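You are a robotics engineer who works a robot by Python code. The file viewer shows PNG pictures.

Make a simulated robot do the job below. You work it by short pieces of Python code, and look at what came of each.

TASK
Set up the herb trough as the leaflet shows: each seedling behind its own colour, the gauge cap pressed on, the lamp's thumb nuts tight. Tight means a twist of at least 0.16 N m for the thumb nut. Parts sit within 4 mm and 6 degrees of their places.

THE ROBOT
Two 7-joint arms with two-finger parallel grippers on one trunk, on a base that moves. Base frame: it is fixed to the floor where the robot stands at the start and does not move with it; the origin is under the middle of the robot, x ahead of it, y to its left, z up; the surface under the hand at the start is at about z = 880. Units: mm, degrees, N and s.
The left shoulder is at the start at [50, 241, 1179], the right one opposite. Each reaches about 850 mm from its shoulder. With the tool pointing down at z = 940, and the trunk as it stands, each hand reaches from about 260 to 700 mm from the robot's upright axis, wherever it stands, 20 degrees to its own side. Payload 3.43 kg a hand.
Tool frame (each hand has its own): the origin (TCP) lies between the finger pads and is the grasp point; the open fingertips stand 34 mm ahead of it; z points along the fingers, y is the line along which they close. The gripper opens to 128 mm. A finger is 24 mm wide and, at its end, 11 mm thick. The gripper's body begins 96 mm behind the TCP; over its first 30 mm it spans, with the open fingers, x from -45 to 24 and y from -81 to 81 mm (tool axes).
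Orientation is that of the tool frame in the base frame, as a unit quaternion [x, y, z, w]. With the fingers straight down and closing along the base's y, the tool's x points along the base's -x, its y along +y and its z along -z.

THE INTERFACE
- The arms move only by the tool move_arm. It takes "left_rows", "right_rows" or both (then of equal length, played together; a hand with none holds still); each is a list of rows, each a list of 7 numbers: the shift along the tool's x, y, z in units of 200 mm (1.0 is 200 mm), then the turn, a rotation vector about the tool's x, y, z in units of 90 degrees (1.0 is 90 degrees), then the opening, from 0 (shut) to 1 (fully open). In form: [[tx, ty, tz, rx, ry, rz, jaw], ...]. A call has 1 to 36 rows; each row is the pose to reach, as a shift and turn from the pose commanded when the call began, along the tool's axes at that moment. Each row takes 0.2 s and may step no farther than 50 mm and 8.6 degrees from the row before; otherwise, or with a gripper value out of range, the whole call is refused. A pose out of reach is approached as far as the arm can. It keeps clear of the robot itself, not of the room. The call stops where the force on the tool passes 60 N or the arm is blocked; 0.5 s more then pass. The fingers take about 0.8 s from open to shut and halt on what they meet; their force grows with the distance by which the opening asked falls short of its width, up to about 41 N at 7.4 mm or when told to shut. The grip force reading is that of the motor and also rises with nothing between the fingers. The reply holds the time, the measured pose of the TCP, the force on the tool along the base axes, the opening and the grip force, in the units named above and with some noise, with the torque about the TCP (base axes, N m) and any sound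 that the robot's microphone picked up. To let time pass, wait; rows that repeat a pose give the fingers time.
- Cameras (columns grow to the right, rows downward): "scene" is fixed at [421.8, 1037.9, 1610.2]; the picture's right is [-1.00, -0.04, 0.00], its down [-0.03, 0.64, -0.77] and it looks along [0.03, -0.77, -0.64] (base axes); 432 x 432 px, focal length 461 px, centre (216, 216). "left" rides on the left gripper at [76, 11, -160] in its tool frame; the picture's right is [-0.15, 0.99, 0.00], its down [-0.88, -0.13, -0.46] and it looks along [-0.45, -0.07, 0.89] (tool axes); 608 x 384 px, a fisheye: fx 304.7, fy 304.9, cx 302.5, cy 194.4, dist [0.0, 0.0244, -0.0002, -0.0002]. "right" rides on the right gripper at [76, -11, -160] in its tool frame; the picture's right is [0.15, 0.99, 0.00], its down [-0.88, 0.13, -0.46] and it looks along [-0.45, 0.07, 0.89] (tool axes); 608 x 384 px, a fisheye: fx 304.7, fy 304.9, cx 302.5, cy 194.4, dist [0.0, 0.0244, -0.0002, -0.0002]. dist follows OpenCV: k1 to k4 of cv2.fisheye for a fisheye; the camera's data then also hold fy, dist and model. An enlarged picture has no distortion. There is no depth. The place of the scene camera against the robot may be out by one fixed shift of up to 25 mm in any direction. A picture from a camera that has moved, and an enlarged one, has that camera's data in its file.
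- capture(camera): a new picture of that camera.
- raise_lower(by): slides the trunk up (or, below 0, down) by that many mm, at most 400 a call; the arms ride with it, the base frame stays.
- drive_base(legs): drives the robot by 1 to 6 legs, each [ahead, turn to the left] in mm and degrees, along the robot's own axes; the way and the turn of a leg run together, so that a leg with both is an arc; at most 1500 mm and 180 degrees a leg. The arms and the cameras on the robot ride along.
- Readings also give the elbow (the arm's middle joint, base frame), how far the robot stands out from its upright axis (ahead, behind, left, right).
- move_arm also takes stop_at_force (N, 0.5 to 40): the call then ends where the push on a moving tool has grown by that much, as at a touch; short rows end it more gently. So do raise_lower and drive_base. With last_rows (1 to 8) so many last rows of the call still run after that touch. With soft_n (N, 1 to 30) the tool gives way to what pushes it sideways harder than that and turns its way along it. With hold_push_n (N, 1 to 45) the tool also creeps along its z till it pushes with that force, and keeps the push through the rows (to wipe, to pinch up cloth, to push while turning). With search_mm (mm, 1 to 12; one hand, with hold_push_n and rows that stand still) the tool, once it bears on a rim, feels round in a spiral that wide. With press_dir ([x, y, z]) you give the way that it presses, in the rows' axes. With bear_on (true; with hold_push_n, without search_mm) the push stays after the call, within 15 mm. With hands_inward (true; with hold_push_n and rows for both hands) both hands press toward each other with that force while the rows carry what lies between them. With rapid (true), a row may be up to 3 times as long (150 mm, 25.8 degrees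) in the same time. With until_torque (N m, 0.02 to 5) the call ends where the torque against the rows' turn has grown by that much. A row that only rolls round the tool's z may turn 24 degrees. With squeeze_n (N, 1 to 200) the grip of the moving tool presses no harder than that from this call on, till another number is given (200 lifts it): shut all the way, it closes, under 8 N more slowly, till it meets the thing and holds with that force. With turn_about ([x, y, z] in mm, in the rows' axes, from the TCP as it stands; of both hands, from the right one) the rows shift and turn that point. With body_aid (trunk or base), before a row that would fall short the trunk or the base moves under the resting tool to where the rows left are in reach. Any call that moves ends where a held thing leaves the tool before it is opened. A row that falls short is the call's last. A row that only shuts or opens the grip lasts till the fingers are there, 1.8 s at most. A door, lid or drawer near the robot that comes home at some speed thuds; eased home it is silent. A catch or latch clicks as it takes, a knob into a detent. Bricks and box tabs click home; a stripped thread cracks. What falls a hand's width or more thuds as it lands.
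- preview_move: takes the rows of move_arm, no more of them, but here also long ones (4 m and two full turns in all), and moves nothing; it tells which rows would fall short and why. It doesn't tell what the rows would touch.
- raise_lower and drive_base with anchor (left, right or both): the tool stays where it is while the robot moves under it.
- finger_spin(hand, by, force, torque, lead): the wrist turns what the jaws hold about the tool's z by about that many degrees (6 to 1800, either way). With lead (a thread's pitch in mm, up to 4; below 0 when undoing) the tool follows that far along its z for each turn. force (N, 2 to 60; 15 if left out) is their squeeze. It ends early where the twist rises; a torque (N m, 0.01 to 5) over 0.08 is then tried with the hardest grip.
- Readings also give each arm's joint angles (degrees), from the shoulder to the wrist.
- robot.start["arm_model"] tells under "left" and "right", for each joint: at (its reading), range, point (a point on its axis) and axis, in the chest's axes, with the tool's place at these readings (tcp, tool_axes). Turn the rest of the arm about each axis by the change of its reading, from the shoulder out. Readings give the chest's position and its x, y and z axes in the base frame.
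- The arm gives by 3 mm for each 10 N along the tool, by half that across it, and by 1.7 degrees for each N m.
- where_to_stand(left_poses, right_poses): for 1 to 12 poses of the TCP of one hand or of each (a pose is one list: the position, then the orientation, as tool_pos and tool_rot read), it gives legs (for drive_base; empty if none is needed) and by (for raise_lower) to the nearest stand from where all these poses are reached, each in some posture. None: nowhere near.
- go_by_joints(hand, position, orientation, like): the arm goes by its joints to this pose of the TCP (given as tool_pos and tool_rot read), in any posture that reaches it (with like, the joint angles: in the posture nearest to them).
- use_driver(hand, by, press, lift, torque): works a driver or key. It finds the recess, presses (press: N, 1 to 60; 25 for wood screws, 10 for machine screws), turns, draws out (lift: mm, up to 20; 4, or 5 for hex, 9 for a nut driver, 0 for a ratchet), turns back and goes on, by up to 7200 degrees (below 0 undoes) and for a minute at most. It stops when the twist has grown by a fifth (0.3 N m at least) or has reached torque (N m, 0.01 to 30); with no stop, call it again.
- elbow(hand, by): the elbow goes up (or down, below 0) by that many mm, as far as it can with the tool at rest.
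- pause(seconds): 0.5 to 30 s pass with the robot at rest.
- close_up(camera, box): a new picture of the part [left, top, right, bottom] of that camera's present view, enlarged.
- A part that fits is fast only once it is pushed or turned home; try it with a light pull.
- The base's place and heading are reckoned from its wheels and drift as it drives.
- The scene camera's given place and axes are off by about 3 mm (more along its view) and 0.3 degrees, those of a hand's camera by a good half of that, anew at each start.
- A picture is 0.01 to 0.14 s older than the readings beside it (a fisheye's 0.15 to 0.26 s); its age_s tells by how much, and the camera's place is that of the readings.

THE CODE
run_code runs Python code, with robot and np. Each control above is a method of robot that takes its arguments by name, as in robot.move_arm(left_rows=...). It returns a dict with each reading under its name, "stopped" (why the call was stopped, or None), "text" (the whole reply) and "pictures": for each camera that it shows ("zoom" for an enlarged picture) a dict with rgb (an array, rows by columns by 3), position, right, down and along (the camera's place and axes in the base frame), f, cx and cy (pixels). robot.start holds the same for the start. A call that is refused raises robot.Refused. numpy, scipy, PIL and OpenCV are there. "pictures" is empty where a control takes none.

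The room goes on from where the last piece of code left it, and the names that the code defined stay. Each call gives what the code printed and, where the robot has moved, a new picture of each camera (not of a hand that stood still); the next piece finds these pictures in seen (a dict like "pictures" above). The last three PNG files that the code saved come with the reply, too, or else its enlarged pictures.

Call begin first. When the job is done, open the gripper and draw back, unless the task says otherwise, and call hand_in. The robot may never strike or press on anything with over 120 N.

Request:
begin()

```text
The code runs in /workdir/runs/start0.
time_s: 0.0
left_tool_pos: [319.8, 190.5, 1175.8]
left_tool_rot: [-0.001, 1.0, -0.001, 0.0]
left_ft_force: [0.2, -0.3, 0.5]
left_torque: [-0.01, -0.03, 0.01]
left_grip_width: 128.1
left_gripper_force: 0.1
left_joint angles: [116.7, 47.0, -73.2, 115.3, -55.5, 112.6, -101.6]
left_elbow: [251.7, 456.0, 1282.7]
right_tool_pos: [427.5, -101.4, 1189.0]
right_tool_rot: [0.001, 1.0, 0.0, 0.001]
right_ft_force: [-0.4, -0.7, 0.1]
right_torque: [-0.01, -0.02, -0.05]
right_grip_width: 127.8
right_gripper_force: 0.1
right_joint angles: [117.8, 24.7, -82.6, 86.2, -64.7, 109.5, -112.3]
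right_elbow: [303.7, -351.6, 1314.2]
trunk travel left (down, up): [-350.0, 51.0]
robot x, y, heading: [-0.9, 1.3, 0.3]
stands out: [474.0, 280.0, 520.0, 417.0]
chest position: [-0.1, -0.3, 1179.4]
chest axes: [[1.0, 0.0, 0.0], [0.0, 1.0, 0.0], [0.0, 0.0, 1.0]]
at 0 s; pictures: scene, right, left
```

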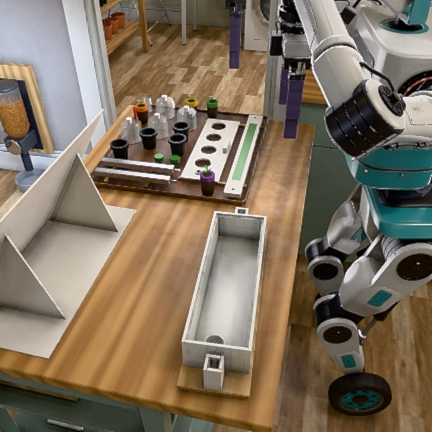

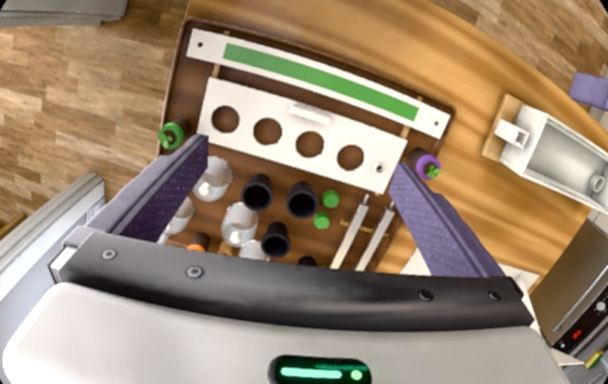

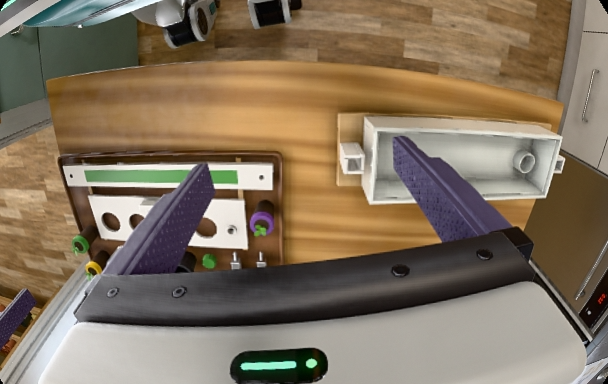

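```python
print(robot.start.keys())
for k,v in robot.start.items():
    if k not in('pictures','text'): print(k,v)
for c,p in robot.start['pictures'].items():
    print(c,{k:v for k,v in p.items() if k!='rgb'})
r=robot.close_up(camera='scene',box=[80,80,280,220])
r=robot.close_up(camera='scene',box=[160,190,300,410])
r=robot.close_up(camera='scene',box=[0,100,200,380])
```

```text
dict_keys(['stopped', 'text', 'time_s', 'left_tool_pos', 'left_tool_rot', 'left_ft_force', 'left_torque', 'left_grip_width', 'left_gripper_force', 'left_joint angles', 'left_elbow', 'right_tool_pos', 'right_tool_rot', 'right_ft_force', 'right_torque', 'right_grip_width', 'right_gripper_force', 'right_joint angles', 'right_elbow', 'trunk travel left (down, up)', 'robot x, y, heading', 'stands out', 'chest position', 'chest axes', 'pictures', 'arm_model'])
stopped None
time_s 0.0
left_tool_pos [319.8, 190.5, 1175.8]
left_tool_rot [-0.001, 1.0, -0.001, 0.0]
left_ft_force [0.2, -0.3, 0.5]
left_torque [-0.01, -0.03, 0.01]
left_grip_width 128.1
left_gripper_force 0.1
left_joint angles [116.7, 47.0, -73.2, 115.3, -55.5, 112.6, -101.6]
left_elbow [251.7, 456.0, 1282.7]
right_tool_pos [427.5, -101.4, 1189.0]
right_tool_rot [0.001, 1.0, 0.0, 0.001]
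right_ft_force [-0.4, -0.7, 0.1]
right_torque [-0.01, -0.02, -0.05]
right_grip_width 127.8
right_gripper_force 0.1
right_joint angles [117.8, 24.7, -82.6, 86.2, -64.7, 109.5, -112.3]
right_elbow [303.7, -351.6, 1314.2]
trunk travel left (down, up) [-350.0, 51.0]
robot x, y, heading [-0.9, 1.3, 0.3]
stands out [474.0, 280.0, 520.0, 417.0]
chest position [-0.1, -0.3, 1179.4]
chest axes [[1.0, 0.0, 0.0], [0.0, 1.0, 0.0], [0.0, 0.0, 1.0]]
arm_model {'left': {'at': [116.7, 47.03, -73.23, 115.33, -55.54, 112.61, -101.63], 'range': [[-66.0, 170.0], [-23.0, 147.0], [-147.0, 147.0], [2.0, 144.0], [-164.0, 164.0], [-115.0, 115.0], [-172.0, 172.0]], 'point': [[50.0, 176.8, 0.0], [50.0, 241.2, 0.0], [106.6, 309.2, 28.5], [248.7, 454.9, 106.4], [282.0, 375.9, 153.9], [320.3, 191.7, 232.8], [320.4, 191.6, 177.8]], 'axis': [[0.0, -1.0, 0.0], [-0.4493, 0.0, 0.8934], [-0.6089, -0.7317, -0.3063], [0.6188, -0.1967, -0.7605], [-0.188, 0.9029, -0.3865], [0.979, 0.2038, -0.0001], [-0.0004, 0.0022, 1.0]], 'slides': [False, False, False, False, False, False, False], 'tcp': [320.4, 191.2, -3.2], 'tool_axes': [[-1.0, -0.0023, -0.0004], [-0.0023, 1.0, -0.0022], [0.0004, -0.0022, -1.0]]}, 'right': {'at': [117.85, 24.7, -82.58, 86.19, -64.72, 109.48, -112.34], 'range': [[-66.0, 170.0], [-23.0, 147.0], [-147.0, 147.0], [2.0, 144.0], [-164.0, 164.0], [-115.0, 115.0], [-172.0, 172.0]], 'point': [[50.0, -176.7, 0.0], [50.0, -241.1, 0.0], [124.7, -280.0, 39.5], [305.2, -352.7, 137.7], [355.2, -278.6, 177.9], [428.4, -100.9, 246.3], [428.5, -100.8, 191.3]], 'axis': [[0.0, -1.0, 0.0], [0.4671, 0.0, -0.8842], [0.8033, -0.4178, 0.4244], [-0.5109, -0.1173, 0.8516], [0.3588, 0.8711, 0.3352], [-0.9245, 0.3811, -0.0007], [0.0013, 0.0015, -1.0]], 'slides': [False, False, False, False, False, False, False], 'tcp':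 [428.7, -100.5, 10.3], 'tool_axes': [[-1.0, 0.001, -0.0013], [0.001, 1.0, 0.0015], [0.0013, 0.0015, -1.0]]}}
scene {'position': array([ 421.8, 1037.9, 1610.2]), 'right': array([-0.9992, -0.0394,  0.    ]), 'down': array([-0.0251,  0.6375, -0.77  ]), 'along': array([ 0.0303, -0.7694, -0.638 ]), 'f': 460.9, 'cx': 216.0, 'cy': 216.0, 'age_s': 0.107}
right {'position': array([ 353.1, -111.4, 1348.8]), 'right': array([-0.147 ,  0.9892,  0.0016]), 'down': array([0.8799, 0.1299, 0.4569]), 'along': array([ 0.4518,  0.0686, -0.8895]), 'f': 304.7, 'cx': 302.5, 'cy': 194.4, 'fy': 304.9, 'dist': array([ 0.    ,  0.0244, -0.0002, -0.0002]), 'model': 'fisheye', 'age_s': 0.17}
left {'position': array([ 244.5,  202.7, 1334.4]), 'right': array([ 0.1439,  0.9896, -0.0021]), 'down': array([ 0.8809, -0.1271,  0.456 ]), 'along': array([ 0.451 , -0.0674, -0.8899]), 'f': 304.7, 'cx': 302.5, 'cy': 194.4, 'fy': 304.9, 'dist': array([ 0.    ,  0.0244, -0.0002, -0.0002]), 'model': 'fisheye', 'age_s': 0.233}
at 0 s; pictures: 002_zoom.png, 003_zoom.png, 004_zoom.png
```

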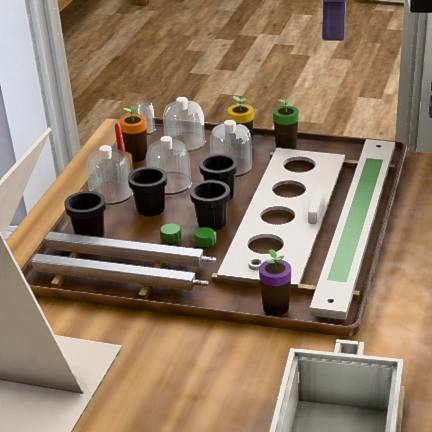

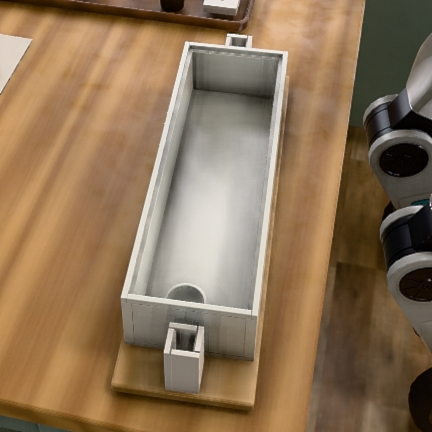

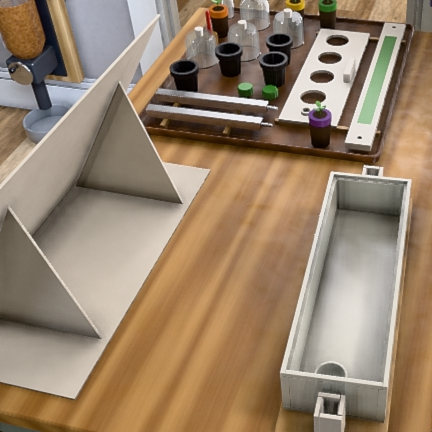

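```python
import numpy as np, cv2, time
from scipy.spatial.transform import Rotation as Rot
from PIL import Image
np.set_printoptions(precision=1,suppress=True,linewidth=150)
def ray(p,u,v):
    if p.get('model')=='fisheye':
        K=np.array([[p['f'],0,p['cx']],[0,p['fy'],p['cy']],[0,0,1]])
        xd=(u-p['cx'])/p['f']; yd=(v-p['cy'])/p['fy']
        td=np.hypot(xd,yd); k=p['dist']; t=td
        for i in range(20):
            f=t*(1+k[0]*t**2+k[1]*t**4+k[2]*t**6+k[3]*t**8)-td
            df=1+3*k[0]*t**2+5*k[1]*t**4+7*k[2]*t**6+9*k[3]*t**8
            t-=f/df
        s=np.sin(t)/td if td>1e-9 else 1
        d=np.array([xd*s,yd*s,np.cos(t)])
    else:
        d=np.array([(u-p['cx'])/p['f'],(v-p['cy'])/p.get('fy',p['f']),1.])
    w=d[0]*np.array(p['right'])+d[1]*np.array(p['down'])+d[2]*np.array(p['along'])
    return np.array(p['position'],float), w/np.linalg.norm(w)
def onz(p,u,v,z):
    o,d=ray(p,u,v); return o+d*(z-o[2])/d[2]
def proj(p,P):
    P=np.atleast_2d(np.array(P,float))-np.array(p['position'])
    x=P@np.array(p['right']); y=P@np.array(p['down']); z=P@np.array(p['along'])
    if p.get('model')=='fisheye':
        r=np.hypot(x,y); t=np.arctan2(r,z); k=p['dist']
        td=t*(1+k[0]*t**2+k[1]*t**4+k[2]*t**6+k[3]*t**8)
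        return np.stack([p['cx']+p['f']*td*x/np.maximum(r,1e-9),p['cy']+p['fy']*td*y/np.maximum(r,1e-9)],1)
    return np.stack([p['cx']+p['f']*x/z,p['cy']+p.get('fy',p['f'])*y/z],1)
def tri(obs):
    A=np.zeros((3,3));b=np.zeros(3);rs=[]
    for p,u,v in obs:
        o,d=ray(p,u,v);M=np.eye(3)-np.outer(d,d);A+=M;b+=M@o;rs.append((o,M))
    X=np.linalg.solve(A,b)
    return X,np.array([np.linalg.norm(M@(X-o)) for o,M in rs])
P0=robot.start['pictures']; S=P0['scene']
for n,(u,v) in dict(base1=(135,210),base2=(50,357),table1=(315,125),table2=(275,430),bd1=(178,388),bd2=(250,397),tray1=(252,203),tray2=(90,185),tray3=(268,118),tray4=(130,105),foot=(50,220)).items():
    print(n,onz(S,u,v,880))
for z in (1000,1050,1100): print(onz(S,103,112,z),onz(S,78,153,z))
L=P0['left']
for n,(u,v) in dict(bd1=(337,113),bd2=(337,186),tray1=(283,150),tray3=(58,155),t1=(48,78)).items():
    print(n,onz(L,u,v,880))
```

```text
base1 [661.6 141.7 880. ]
base2 [741.5 569.6 880. ]
table1 [ 152.3 -320.   880. ]
table2 [341.7 687.  880. ]
bd1 [503.3 621.1 880. ]
bd2 [380.4 632.6 880. ]
tray1 [366.1 101.3 880. ]
tray2 [801.9  39.5 880. ]
tray3 [ 303.1 -362.2  880. ]
tray4 [ 781.3 -439.4  880. ]
foot [863.5 188.8 880. ]
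[ 791.1 -149.8 1000. ] [ 803.1   70.3 1000. ]
[ 760.8  -52.4 1050. ] [ 771.9  149.6 1050. ]
[ 730.5   44.9 1100. ] [ 740.6  228.9 1100. ]
bd1 [345.6 239.7 880. ]
bd2 [467.5 227.2 880. ]
tray1 [392.8 149.2 880. ]
tray3 [ 319.  -298.2  880. ]
t1 [ 171.9 -257.8  880. ]
at 0 s; pictures: none, as the robot has not moved
```

```python
ST={'r':robot.start}
def upd(r):
    if 'left_tool_pos' in r: ST['r']=r
    return r
def pose(h):
    r=ST['r']; return np.array(r[h+'_tool_pos'],float), Rot.from_quat(r[h+'_tool_rot'])
def jaw(h): return ST['r'][h+'_grip_width']
JAW={'left':1.0,'right':1.0}
def mkrows(h,way,step=40,astep=7.5,start=None):
    # way: list of (pos,Rot,jaw) in base frame
    p0,R0=start if start else pose(h); rows=[]; pc,Rc=p0,R0
    for (p,R,j) in way:
        p=np.array(p,float)
        rv=(Rc.inv()*R).as_rotvec()
        n=max(1,int(np.ceil(np.linalg.norm(p-pc)/step)),int(np.ceil(np.degrees(np.linalg.norm(rv))/astep)))
        for i in range(1,n+1):
            s=i/n; pi=pc+(p-pc)*s; Ri=Rc*Rot.from_rotvec(rv*s)
            rows.append(list(R0.inv().apply(pi-p0)/200)+list((R0.inv()*Ri).as_rotvec()/(np.pi/2))+[j])
        pc,Rc=p,R
    return [[float(x) for x in r] for r in rows]
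def show(h,r=None):
    r=r or ST['r']; p,R=pose(h)
    print(h,'t',r['time_s'],'pos',p,'z',np.round(R.apply([0,0,1]),3).tolist(),'y',np.round(R.apply([0,1,0]),3).tolist(),'F',r[h+'_ft_force'],'T',r[h+'_torque'],'w',r[h+'_grip_width'],'gf',r[h+'_gripper_force'],'stop:',r['stopped'])
def go(h,p=None,R=None,j=None,step=40,astep=7.5,quiet=False,**kw):
    p0,R0=pose(h)
    if p is None:p=p0
    if R is None:R=R0
    if j is None:j=JAW[h]
    JAW[h]=j
    rows=mkrows(h,[(p,R,j)],step,astep)
    assert len(rows)<=36,len(rows)
    r=upd(robot.move_arm(**{h+'_rows':rows},**kw))
    if not quiet: show(h)
    return r
def prev(h,p,R):
    rows=mkrows(h,[(p,R,JAW[h])],step=100,astep=20)
    r=robot.preview_move(**{h+'_rows':rows}); print(r['text']); return r
DOWN=Rot.from_quat([0,1,0,0])
def D(yaw=0,pitch=0,roll=0):
    # yaw about base z; pitch>0 tips fingers forward (away from the camera side)
    return Rot.from_euler('z',yaw,degrees=True)*Rot.from_euler('x',roll,degrees=True)*Rot.from_euler('y',-pitch,degrees=True)*DOWN
print(D(0,30).apply([0,0,1]))
prev('left',[560,300,1400],D(0,50))
```

```text
[ 0.5  0.  -0.9]
every row is in reach
at 0 s; pictures: scene
```

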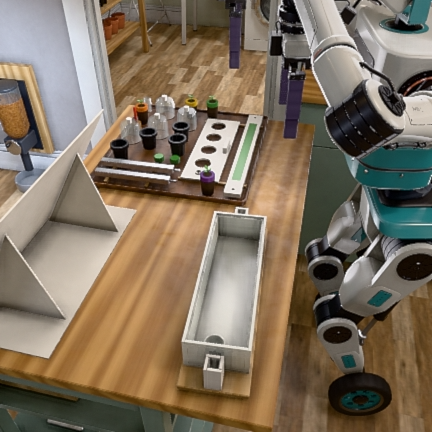

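```python
r=go('left',[560,300,1400],D(0,40))
print(r['text'])
```

```text
left t 2.3 pos [ 558.6  301.8 1400.6] z [0.64, -0.005, -0.769] y [0.008, 1.0, 0.001] F [0.4, -0.5, 0.8] T [0.0, 0.0, 0.04] w 128.1 gf 0.0 stop: None
time_s: 2.3
left_tool_pos: [558.6, 301.8, 1400.6]
left_tool_rot: [0.004, 0.94, -0.001, 0.34]
left_ft_force: [0.4, -0.5, 0.8]
left_torque: [0.0, 0.0, 0.04]
left_grip_width: 128.1
left_gripper_force: 0.0
left_joint angles: [140.3, 37.2, -93.8, 62.8, -83.7, 96.1, -154.6]
left_elbow: [215.1, 411.5, 1377.1]
right_tool_pos: [427.5, -101.3, 1189.0]
right_tool_rot: [0.0, 1.0, 0.0, 0.001]
right_ft_force: [0.4, 0.4, 0.1]
right_torque: [-0.03, 0.0, -0.01]
right_grip_width: 127.8
right_gripper_force: 0.1
right_joint angles: [117.9, 24.7, -82.6, 86.2, -64.7, 109.5, -112.3]
right_elbow: [303.7, -351.6, 1314.2]
left joints allow a turn about the tool's z of: [10.0, -330.0]
trunk travel left (down, up): [-350.0, 51.0]
robot x, y, heading: [-0.9, 1.3, 0.3]
stands out: [590.0, 280.0, 474.0, 417.0]
chest position: [-0.1, -0.2, 1179.4]
chest axes: [[1.0, 0.0, 0.0], [0.0, 1.0, -0.0001], [0.0, 0.0001, 1.0]]
at 2 s; pictures: scene, left
```

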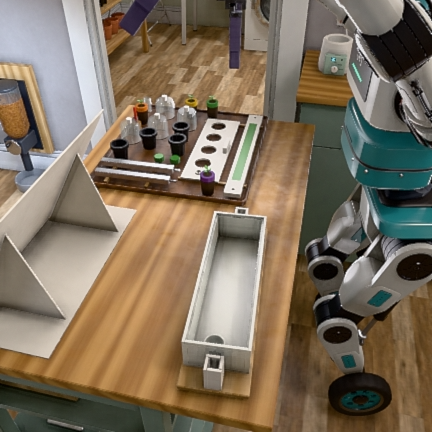

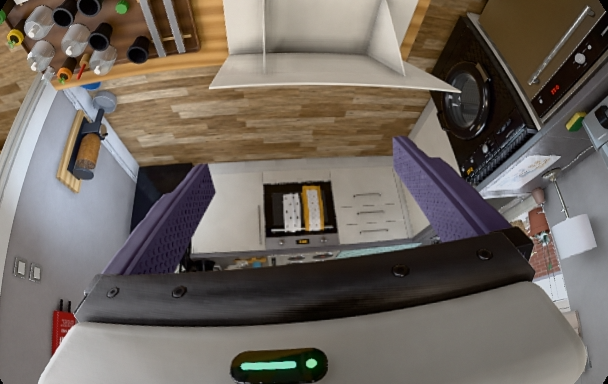

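```python
L1=seen['left']
print(tri([(S,103,111),(L1,210,87)]))
print(tri([(S,78,153),(L1,264,52)]))
print(onz(L1,229,55,880),onz(L1,268,53,880),onz(L1,368,55,880),onz(L1,405,60,880))
X,_=tri([(S,103,111),(L1,210,87)])
print(onz(L1,461,93,X[2]))
r=robot.close_up(camera='left',box=[190,0,480,130])
```

```text
(array([ 687.8,  178.7, 1170. ]), array([1.3, 1.3]))
(array([ 719.6,  252.1, 1103.2]), array([16.4, 16.4]))
[866.2 135.5 880. ] [885.  229.2 880. ] [936.8 478.4 880. ] [965.5 583.5 880. ]
[ 770.4  566.5 1170. ]
at 2 s; pictures: 009_zoom.png
```

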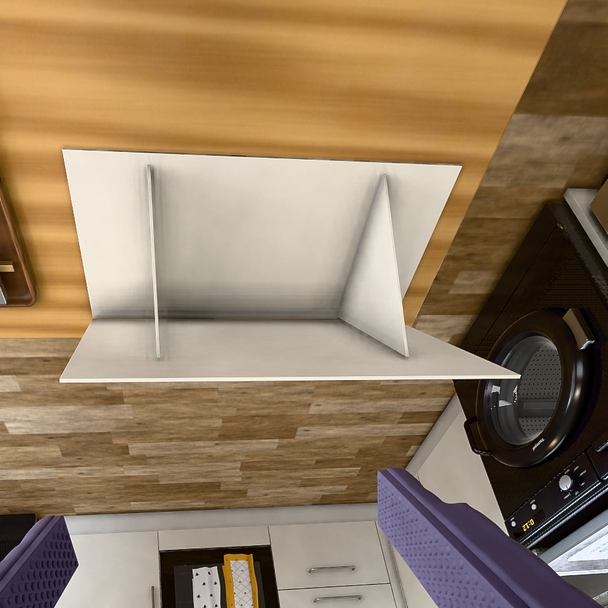

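```python
CAM={'left':np.array([76,11,-160.]),'right':np.array([76,-11,-160.])}
def tcp_for_cam(h,c,R): return np.array(c,float)-R.apply(CAM[h])
def RT(yaw,tilt):
    # fingers tilted by tilt toward heading yaw, camera on the far side
    return Rot.from_euler('z',yaw,degrees=True)*Rot.from_euler('y',-tilt,degrees=True)*Rot.from_euler('z',179.9,degrees=True)*DOWN
r=upd(robot.raise_lower(by=50)); show('left'); print(r['trunk travel left (down, up)'])
for c,t in (([700,300,1420],25),([720,280,1400],25),([730,280,1380],30),([690,300,1450],20)):
    R=RT(0,t);p=tcp_for_cam('left',c,R);print(c,p,R.apply([0,0,1]),R.apply([1,0,0]))
    print(robot.where_to_stand(left_poses=[list(p)+list(R.as_quat())])['text'])
```

```text
left t 3.5 pos [ 558.4  300.8 1449.4] z [0.641, 0.001, -0.767] y [0.001, 1.0, 0.003] F [0.5, -0.4, -0.7] T [-0.01, 0.02, -0.03] w 128.1 gf 0.0 stop: None
[-400.0, 1.0]
[700, 300, 1420] [ 698.8  311.1 1242.9] [ 0.4  0.  -0.9] [ 0.9 -0.   0.4]
legs: [[75.0, 0.0], [0.0, -15.0]]
by: 0.0
[720, 280, 1400] [ 718.8  291.1 1222.9] [ 0.4  0.  -0.9] [ 0.9 -0.   0.4]
legs: [[75.0, 0.0], [0.0, -15.0]]
by: 0.0
[730, 280, 1380] [ 744.2  291.1 1203.4] [ 0.5  0.  -0.9] [ 0.9 -0.   0.5]
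legs: [[75.0, 0.0], [0.0, -15.0]]
by: 0.0
[690, 300, 1450] [ 673.3  311.1 1273.7] [ 0.3  0.  -0.9] [ 0.9 -0.   0.3]
legs: [[0.0, 45.0], [106.1, 0.0], [0.0, -60.0]]
by: 0.0
at 4 s; pictures: scene, right, left
```

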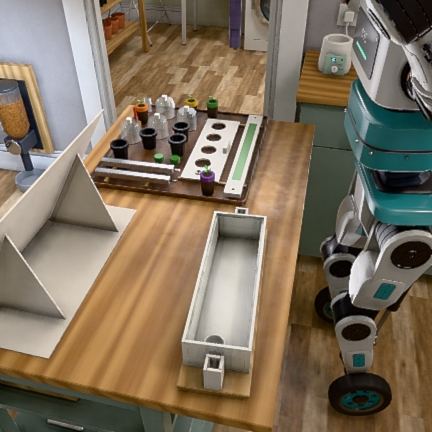

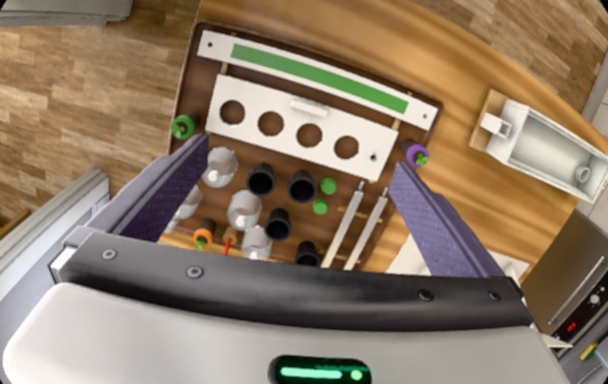

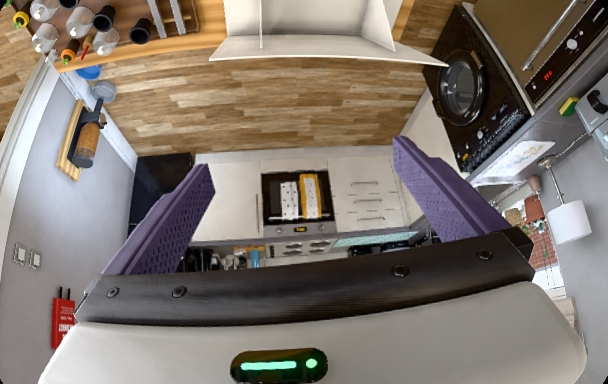

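```python
print(onz(S,358,393,90),onz(seen['scene'],323,305,90))
for c,t in (([690,260,1400],30),([680,260,1400],30),([670,260,1420],30),([660,260,1420],25),([700,260,1380],35),([700,240,1370],30)):
    R=RT(-5,t);p=tcp_for_cam('left',c,R);print(c,p)
    print(robot.where_to_stand(left_poses=[list(p)+list(R.as_quat())])['text'].replace('\n',' '))
```

```text
[-45.8 164.   90. ] [  22.7 -228.7   90. ]
[690, 260, 1400] [ 705.1  269.9 1223.4]
legs: [[75.0, 0.0], [0.0, -15.0]] by: 0.0
[680, 260, 1400] [ 695.1  269.9 1223.4]
legs: [[0.0, 45.0], [106.1, 0.0], [0.0, -45.0]] by: 0.0
[670, 260, 1420] [ 685.1  269.9 1243.4]
legs: [[0.0, 45.0], [106.1, 0.0], [0.0, -45.0]] by: 0.0
[660, 260, 1420] [ 659.7  271.2 1242.9]
legs: [[0.0, 45.0], [106.1, 0.0], [0.0, -45.0]] by: 0.0
[700, 260, 1380] [ 730.4  268.5 1205.4]
legs: [[75.0, 0.0], [0.0, -15.0]] by: 0.0
[700, 240, 1370] [ 715.1  249.9 1193.4]
legs: [[75.0, 0.0], [0.0, -15.0]] by: 0.0
at 4 s; pictures: scene
```

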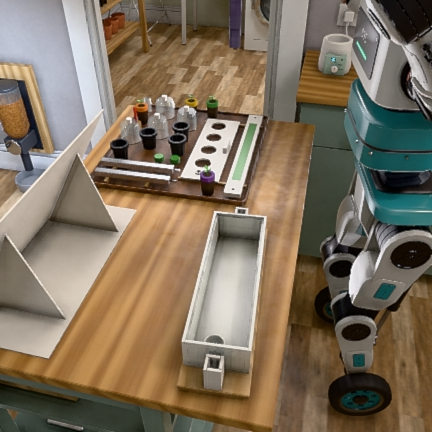

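```python
def rz(a): return Rot.from_euler('z',a,degrees=True)
p0,R0=pose('left')
r=go('left',[520,280,1400],R0*rz(-90),astep=8)
r=go('left',[520,280,1400],R0*rz(-178),astep=8)
print(r['left_joint angles'])
for c,t in (([710,260,1400],30),([700,260,1400],30),([690,260,1400],30),([720,240,1380],30)):
    R=RT(-5,t);p=tcp_for_cam('left',c,R);print(c,p)
    prev('left',p,R)
```

```text
left t 6.3 pos [ 520.2  278.8 1399.2] z [0.644, 0.002, -0.765] y [-0.765, -0.002, -0.644] F [0.5, -0.3, -0.2] T [0.0, 0.05, 0.03] w 128.1 gf 0.1 stop: None
left t 9.0 pos [ 519.8  281.6 1399.6] z [0.64, 0.0, -0.769] y [-0.031, -0.999, -0.026] F [0.4, 0.3, -0.8] T [-0.03, 0.01, 0.01] w 128.1 gf 0.1 stop: None
[145.7, 45.9, -101.7, 84.8, -79.0, 90.9, 35.4]
[710, 260, 1400] [ 725.1  269.9 1223.4]
every row is in reach
[700, 260, 1400] [ 715.1  269.9 1223.4]
every row is in reach
[690, 260, 1400] [ 705.1  269.9 1223.4]
every row is in reach
[720, 240, 1380] [ 735.1  249.9 1203.4]
every row is in reach
at 9 s; pictures: scene, left
```

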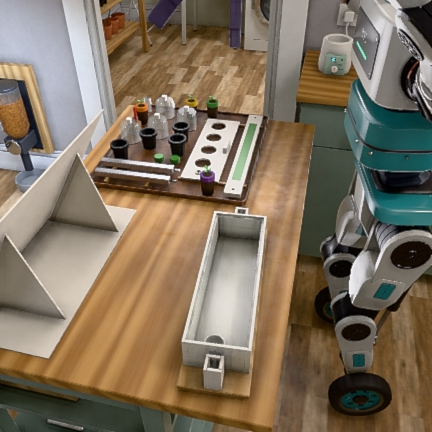

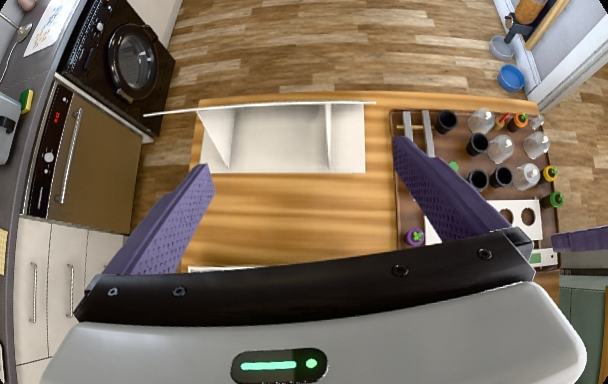

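```python
R=RT(-8,30);p=tcp_for_cam('left',[705,270,1425],R);print(p)
prev('left',p,R)
r=go('left',p,R,step=30)
print(r['left_joint angles'])
```

```text
[ 720.6  279.  1248.4]
every row is in reach
left t 11.4 pos [ 720.6  279.  1249.1] z [0.496, -0.073, -0.865] y [-0.139, -0.99, 0.004] F [0.3, 0.3, -1.3] T [0.02, -0.05, -0.03] w 128.1 gf 0.0 stop: None
[114.8, 19.1, -101.1, 28.8, -76.9, 79.1, 1.8]
at 11 s; pictures: scene, left
```

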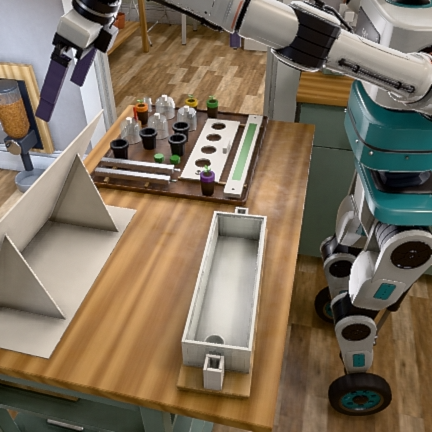

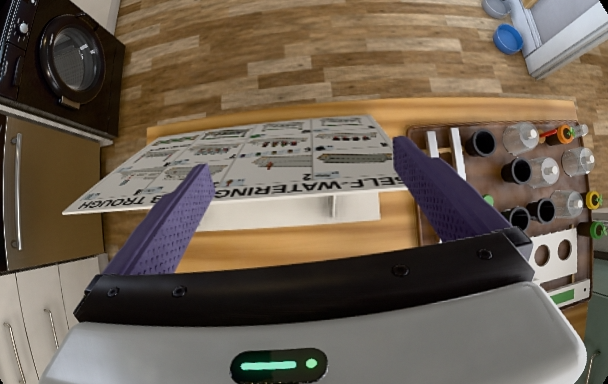

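```python
R=RT(-8,18);p=tcp_for_cam('left',[705,300,1425],R);print(p)
prev('left',p,R)
r=go('left',p,R,step=30)
print(r['left_joint angles'])
z=robot.close_up(camera='left',box=[60,30,420,200])['pictures']['zoom']
print({k:v for k,v in z.items() if k!='rgb'},z['rgb'].shape)
```

```text
[ 684.   314.2 1249.4]
left hand would fall short: row 1 (row 1: joint 4 at its end (1 is at the shoulder); short by 16.0 mm and 4.0 degrees; no clear posture reaches the last pose from here; it does with the base 100.0 mm ahead and 0.0 to the left; it does with the tool turned by [8.0, -12.0, 3.0] degrees about the base axes; with body_aid the robot looks for a place from which the rows are in reach)
left t 12.3 pos [ 695.4  303.  1248.1] z [0.368, -0.052, -0.928] y [-0.14, -0.99, -0.001] F [-1.0, 0.0, 0.6] T [0.0, -0.05, -0.02] w 128.1 gf 0.0 stop: None
[113.7, 9.7, -103.9, 5.6, -73.5, 91.1, -11.5]
{'position': array([ 704.5,  288.9, 1425.4]), 'right': array([-0.3, -1. , -0.1]), 'down': array([-1. ,  0.3,  0.1]), 'along': array([-0.1,  0.1, -1. ]), 'f': 381.7, 'cx': 435.5, 'cy': 447.0, 'age_s': 0.219} (608, 608, 3)
at 12 s; pictures: scene, left, 035_zoom.png
```

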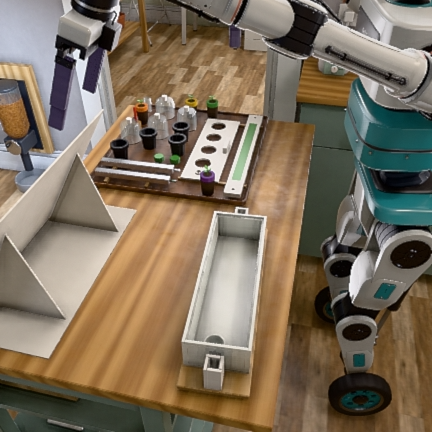

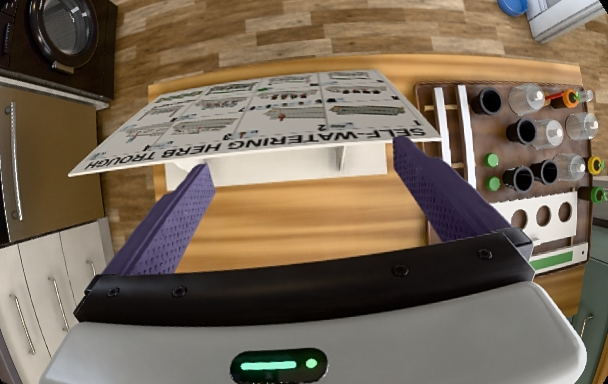

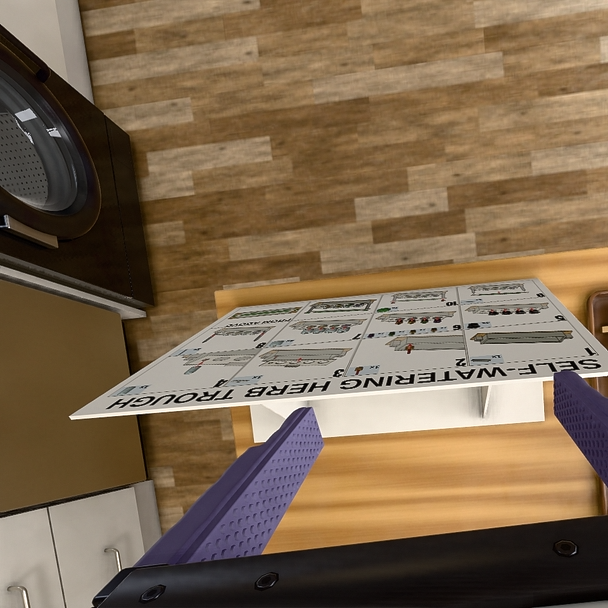

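```python
Lc=seen['left']
TL=onz(Lc,441,138,1170);TR=onz(Lc,68,175,1170);BL=onz(Lc,376,69,884);BR=onz(Lc,161,96,884)
print(TL,TR,BL,BR)
def sheetpt(a,b): # a across 0..1 , b down 0..1
    a=np.asarray(a)[...,None];b=np.asarray(b)[...,None]
    return (TL*(1-a)+TR*a)*(1-b)+(BL*(1-a)+BR*a)*b
def rect(z,a0,a1,b0,b1,s=6):
    W=int((a1-a0)*400*s);H=int((b1-b0)*340*s)
    a,b=np.meshgrid(np.linspace(a0,a1,W),np.linspace(b0,b1,H))
    uv=proj(z,sheetpt(a,b).reshape(-1,3)).reshape(H,W,2).astype(np.float32)
    return cv2.remap(z['rgb'],uv[...,0],uv[...,1],cv2.INTER_CUBIC)
def zoomon(cam,pic,pts,m=4):
    uv=proj(pic,pts);lo=uv.min(0)-m;hi=uv.max(0)+m
    H,W=pic['rgb'].shape[:2]
    box=[max(0,lo[0]),max(0,lo[1]),min(W,hi[0]),min(H,hi[1])]
    return robot.close_up(camera=cam,box=[int(round(x)) for x in box])['pictures']['zoom']
def panel(a0,a1,b0,b1,s=6):
    z=zoomon('left',Lc,sheetpt([a0,a1,a0,a1],[b0,b0,b1,b1]),2)
    return rect(z,a0,a1,b0,b1,s)
rowsb=[(0.04,0.40),(0.36,0.70),(0.66,1.0)]
for i,(b0,b1) in enumerate(rowsb):
    im=np.hstack([panel(a,a+0.25,b0,b1,4.5) for a in (0,0.25,0.5,0.75)])
    Image.fromarray(im).save(f'row{i}.png')
```

```text
[ 699.5  178.7 1170. ] [ 773.8  552.5 1170. ] [847.  139.8 884. ] [925.6 550.1 884. ]
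at 12 s; pictures: row0.png, row1.png, row2.png
```

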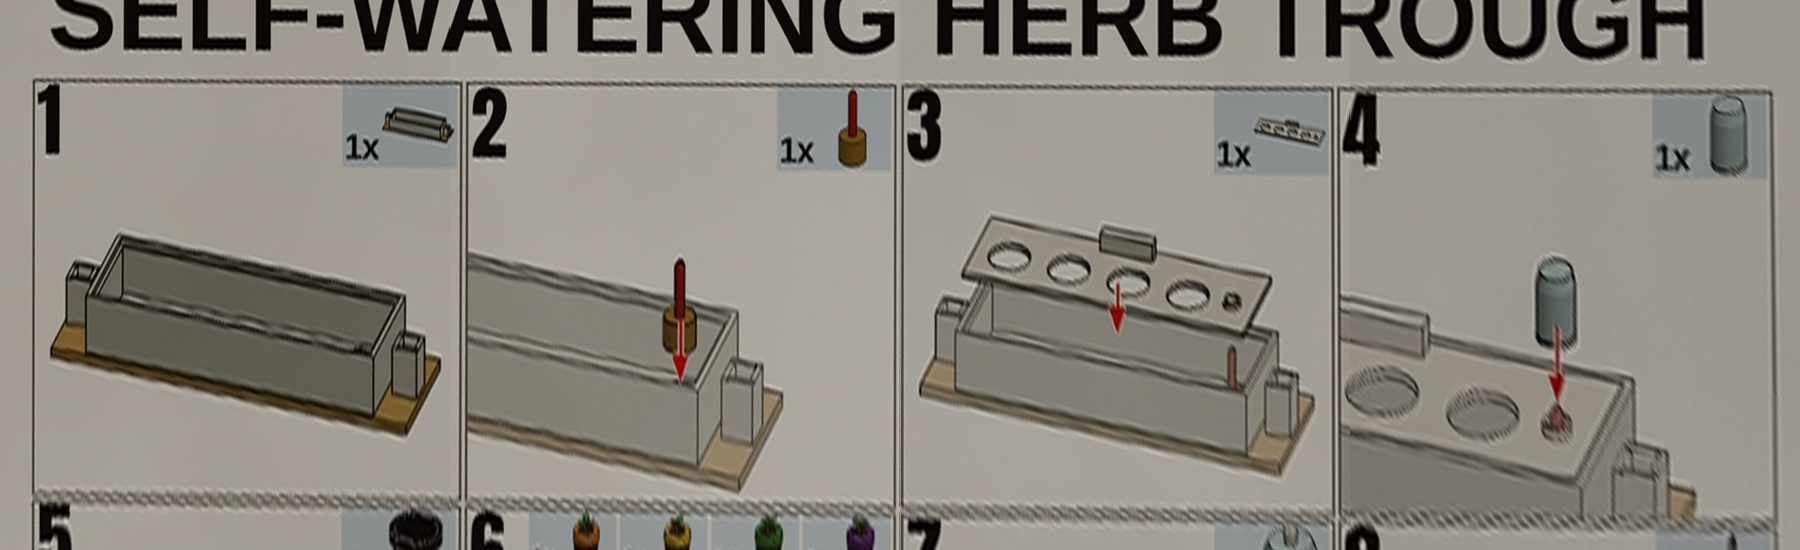

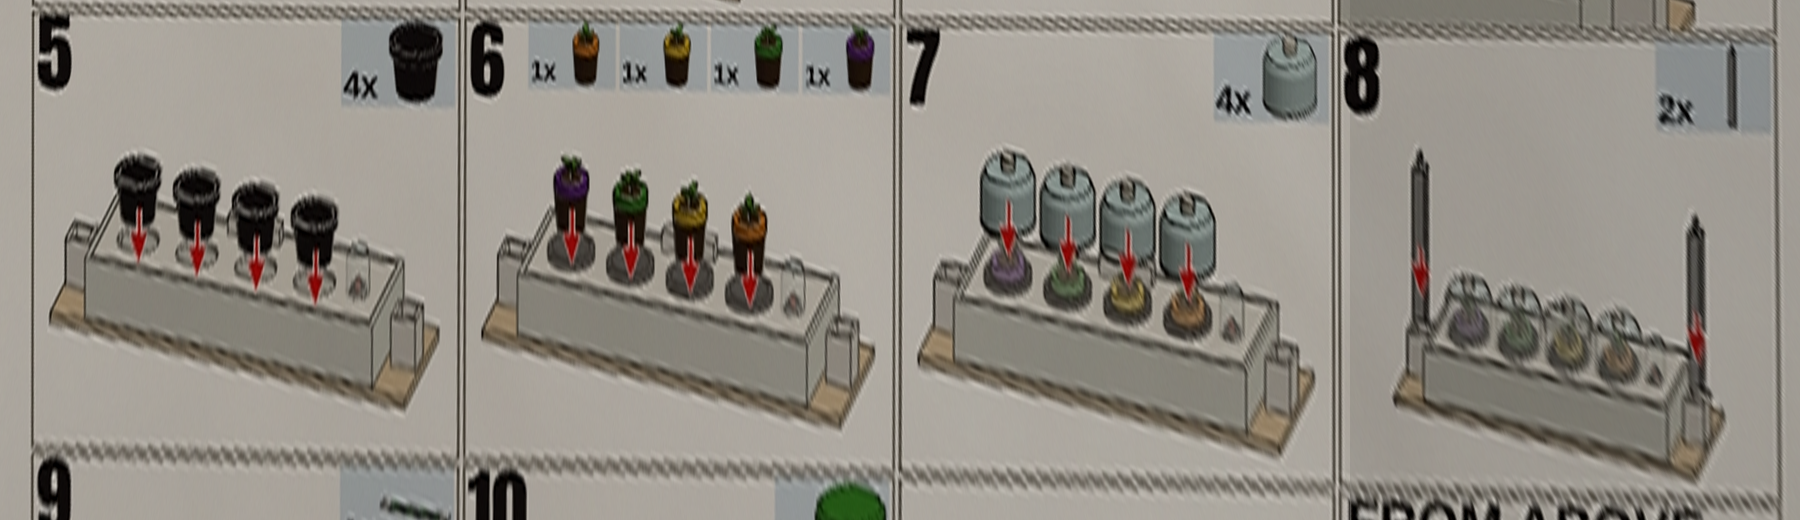

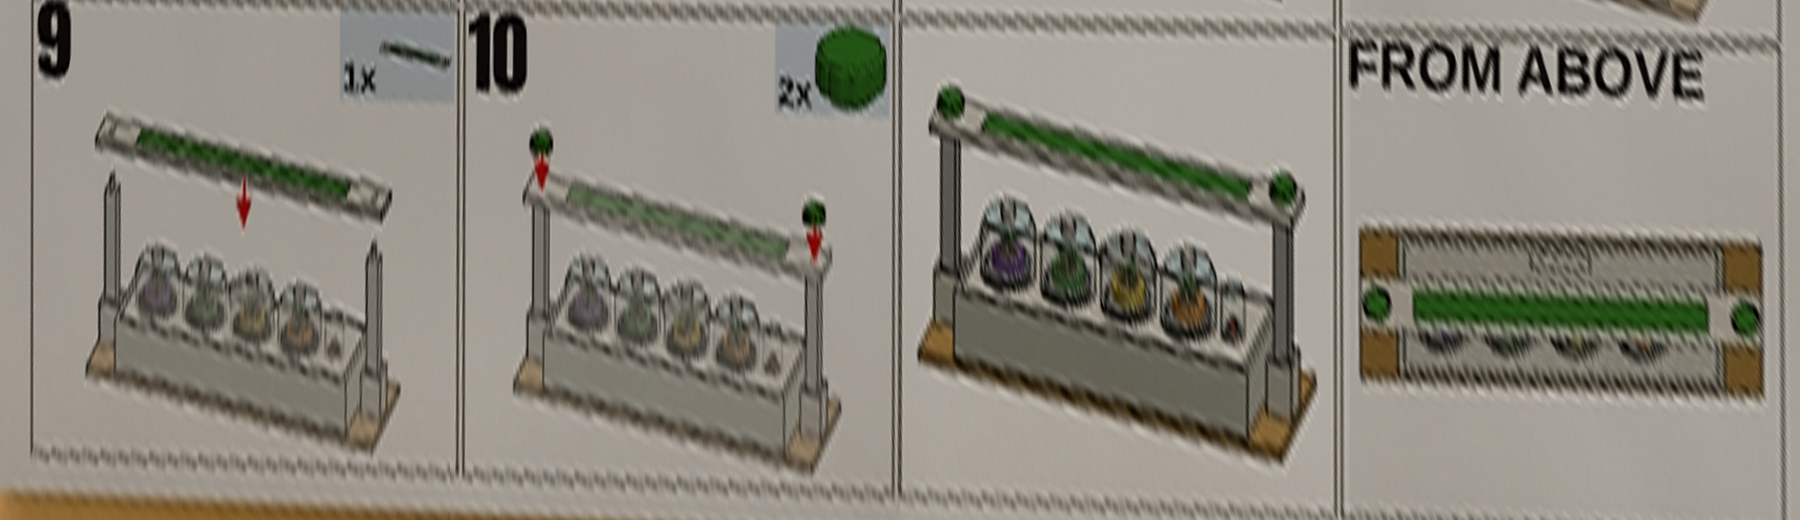

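```python
r=go('left',[600,330,1260],RT(-10,12),step=30)
R=RT(-10,0);p=np.array([540,400,1180.])
prev('left',p,R)
r=go('left',p,R,step=30)
print(r['left_joint angles'])
```

```text
left t 13.7 pos [ 598.5  330.1 1261.6] z [0.203, -0.032, -0.979] y [-0.178, -0.984, -0.004] F [-0.7, 0.1, 0.1] T [0.0, 0.07, -0.01] w 128.1 gf 0.0 stop: None
every row is in reach
left t 15.2 pos [ 540.7  399.2 1180.7] z [0.006, -0.005, -1.0] y [-0.179, -0.984, 0.003] F [-0.3, -0.4, -0.2] T [-0.03, -0.01, 0.0] w 128.1 gf 0.0 stop: None
[119.3, 45.9, -106.4, 60.7, -74.7, 103.9, 3.5]
at 15 s; pictures: scene, left
```

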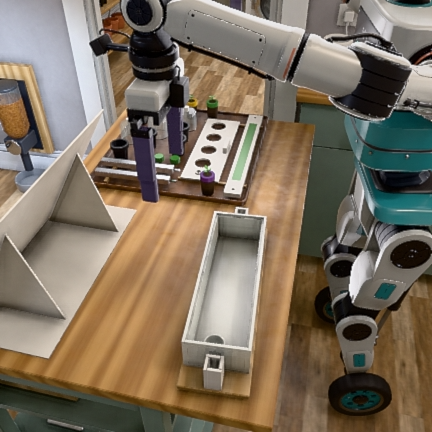

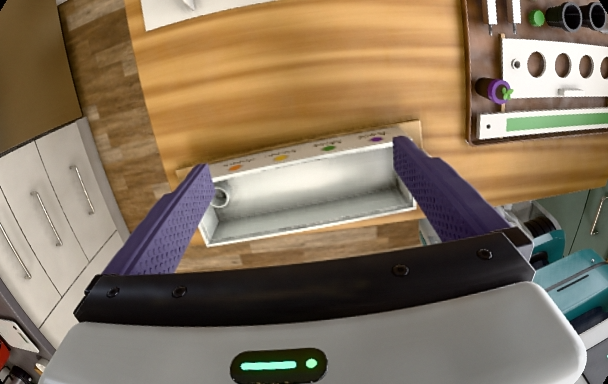

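```python
L2=seen['left']
Z1=robot.close_up(camera='left',box=[200,110,410,260])['pictures']['zoom']
Z2=robot.close_up(camera='left',box=[195,160,265,250])['pictures']['zoom']
Z3=robot.close_up(camera='left',box=[450,0,608,150])['pictures']['zoom']
```

```text
at 15 s; pictures: 053_zoom.png, 054_zoom.png, 055_zoom.png
```

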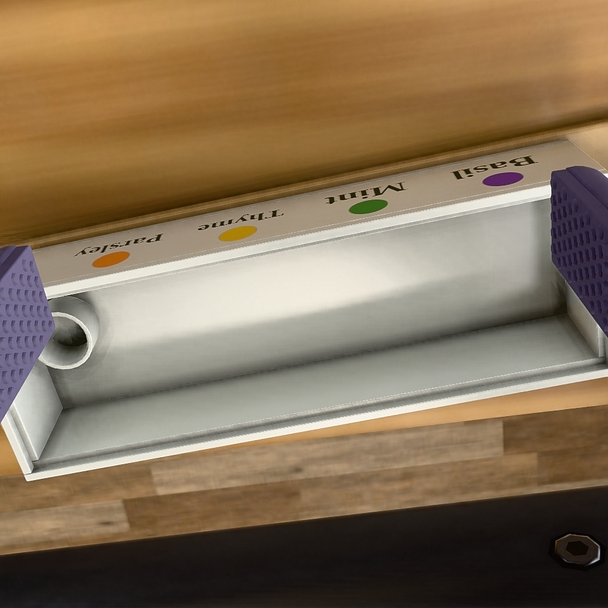

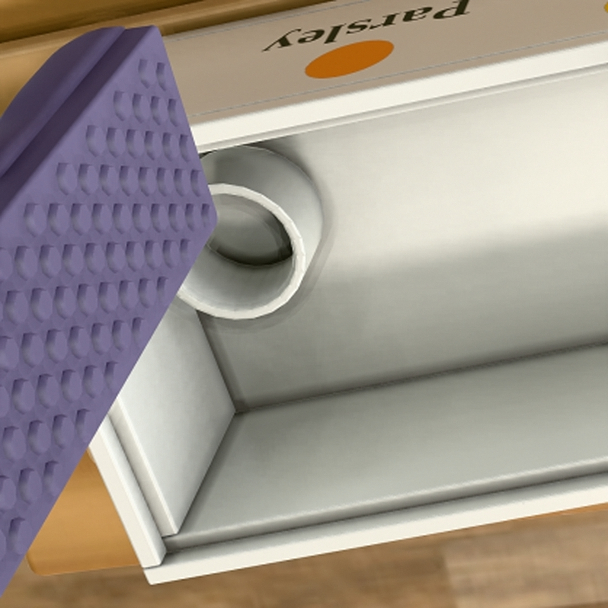

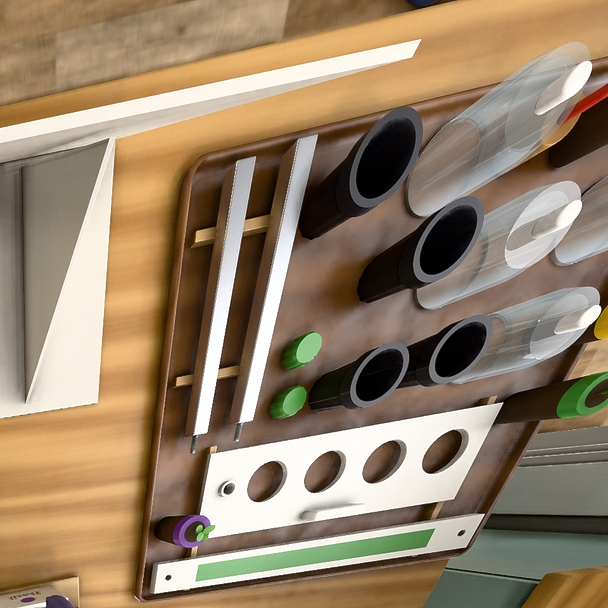

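```python
def cap(h): 
    return robot.capture(camera=h)['pictures'][h]
def cu(h,box):
    return robot.close_up(camera=h,box=[int(round(b)) for b in box])['pictures']['zoom']
r=go('right',[560,-170,1160],D(-12,0))
Ra=cap('right')
RZa=[cu('right',[200,0,410,240]),cu('right',[90,20,300,230]),cu('right',[300,0,520,220])]
for i in range(4):
    z=cu('right',[250,100,350,200]); print(np.round(z['position'],2).tolist(),np.round(z['along'],4).tolist(),z['f'],z['cx'],z['cy'])
for i,z in enumerate(RZa): Image.fromarray(z['rgb']).save(f'a{i}.png')
```

```text
right t 16.8 pos [ 559.7 -168.8 1159.6] z [0.0, 0.0, -1.0] y [0.205, 0.979, 0.0] F [-0.1, 0.1, 0.1] T [0.0, 0.01, 0.03] w 127.8 gf 0.0 stop: None
[484.1, -163.5, 1319.6] [0.4541, -0.0313, -0.8904] 1778.9 319.3 574.4
[484.1, -163.5, 1319.6] [0.4541, -0.0313, -0.8904] 1778.9 319.3 574.4
[484.1, -163.5, 1319.6] [0.4541, -0.0313, -0.8904] 1778.9 319.3 574.4
[484.1, -163.5, 1319.6] [0.4541, -0.0313, -0.8904] 1778.9 319.3 574.4
at 17 s; pictures: scene, right, a0.png, a1.png, a2.png
```

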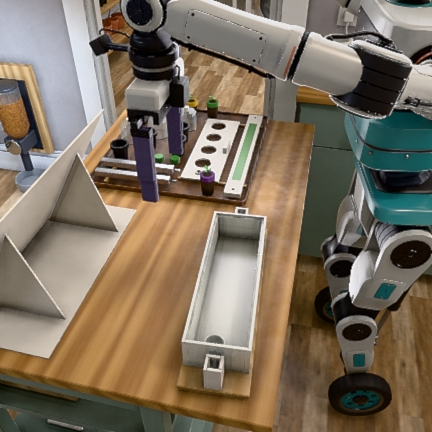

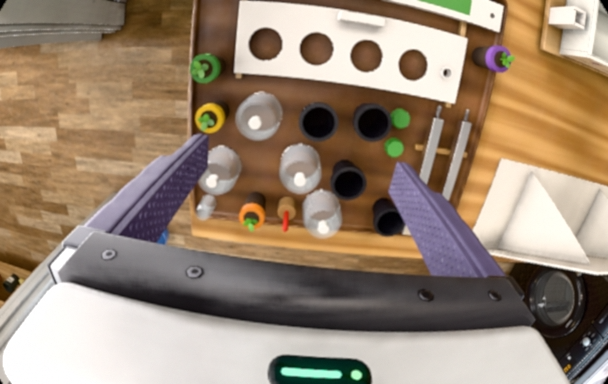

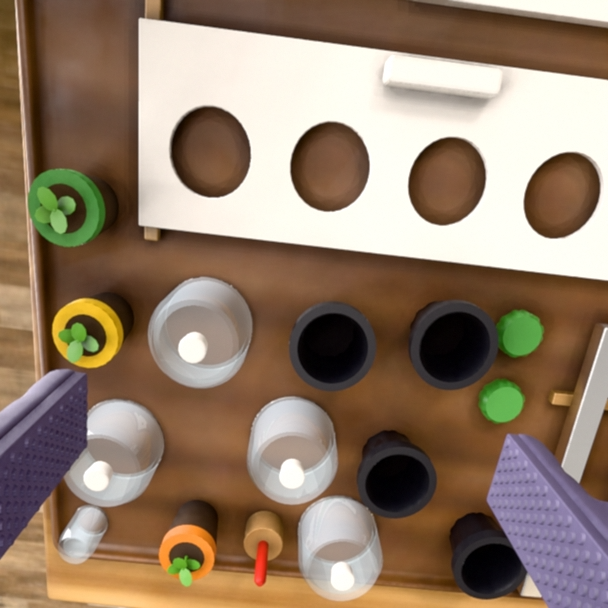

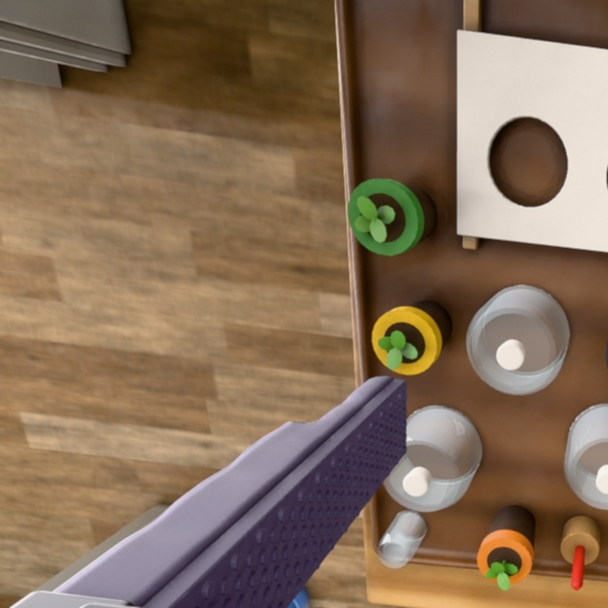

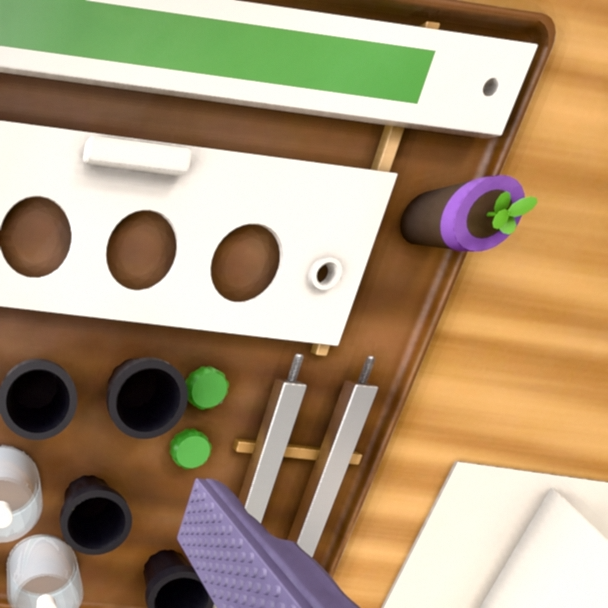

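```python
for i in range(6):
    r=upd(robot.pause(seconds=0.5)); z=cap('right')
    print(r['right_tool_pos'],r['right_tool_rot'],r['left_tool_pos'],r['robot x, y, heading'],r['chest position'],np.round(z['position'],2).tolist(),np.round(z['along'],4).tolist(),np.round(z['right'],4).tolist())
print(r['text'])
```

```text
[559.9, -169.0, 1159.7] [0.104, 0.995, -0.001, 0.001] [540.9, 399.2, 1180.5] [-0.9, 1.3, 0.3] [-0.7, -0.6, 1230.1] [484.0, -163.7, 1319.6] [0.4552, -0.0311, -0.8898] [0.0624, 0.998, -0.003]
[559.8, -169.1, 1159.7] [0.103, 0.995, -0.001, 0.001] [540.9, 399.2, 1180.5] [-0.9, 1.3, 0.3] [-0.7, -0.6, 1230.1] [484.0, -163.8, 1319.6] [0.4551, -0.031, -0.8899] [0.0623, 0.998, -0.0029]
[559.8, -169.1, 1159.7] [0.103, 0.995, -0.001, 0.001] [540.9, 399.2, 1180.5] [-0.9, 1.3, 0.3] [-0.7, -0.6, 1230.1] [484.0, -163.8, 1319.6] [0.4549, -0.031, -0.89] [0.0624, 0.998, -0.0028]
[559.8, -169.0, 1159.6] [0.103, 0.995, -0.001, 0.001] [540.9, 399.2, 1180.5] [-0.9, 1.3, 0.3] [-0.7, -0.6, 1230.1] [484.0, -163.8, 1319.6] [0.4549, -0.031, -0.89] [0.0623, 0.998, -0.0029]
[559.8, -169.0, 1159.6] [0.103, 0.995, -0.001, 0.001] [540.9, 399.2, 1180.5] [-0.9, 1.3, 0.3] [-0.7, -0.6, 1230.1] [484.0, -163.7, 1319.6] [0.4549, -0.031, -0.89] [0.0622, 0.998, -0.0029]
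[559.8, -169.0, 1159.7] [0.103, 0.995, -0.001, 0.001] [540.9, 399.2, 1180.5] [-0.9, 1.3, 0.3] [-0.7, -0.6, 1230.1] [484.0, -163.7, 1319.6] [0.4549, -0.031, -0.89] [0.0622, 0.998, -0.0029]
time_s: 19.9
left_tool_pos: [540.9, 399.2, 1180.5]
left_tool_rot: [0.996, -0.09, 0.002, 0.001]
left_ft_force: [-0.1, 0.3, 0.4]
left_mean force: [-0.08, 0.03, 0.0]
left_torque: [-0.01, 0.0, -0.03]
left_grip_width: 128.1
left_gripper_force: 0.1
left_joint angles: [119.9, 45.7, -107.7, 60.5, -74.0, 103.5, 3.3]
left_elbow: [251.6, 451.2, 1338.4]
right_tool_pos: [559.8, -169.0, 1159.7]
right_tool_rot: [0.103, 0.995, -0.001, 0.001]
right_ft_force: [0.2, 0.1, -0.1]
right_mean force: [0.12, -0.57, 0.45]
right_torque: [-0.01, 0.0, -0.01]
right_grip_width: 127.8
right_gripper_force: 0.0
right_joint angles: [111.4, 23.0, -96.6, 63.0, -73.3, 100.6, -127.7]
right_elbow: [325.3, -343.1, 1332.3]
trunk travel left (down, up): [-400.0, 1.0]
robot x, y, heading: [-0.9, 1.3, 0.3]
stands out: [637.0, 280.0, 515.0, 410.0]
chest position: [-0.7, -0.6, 1230.1]
chest axes: [[1.0, 0.0, 0.0], [0.0, 1.0, 0.0], [0.0, 0.0, 1.0]]
at 20 s; pictures: scene
```

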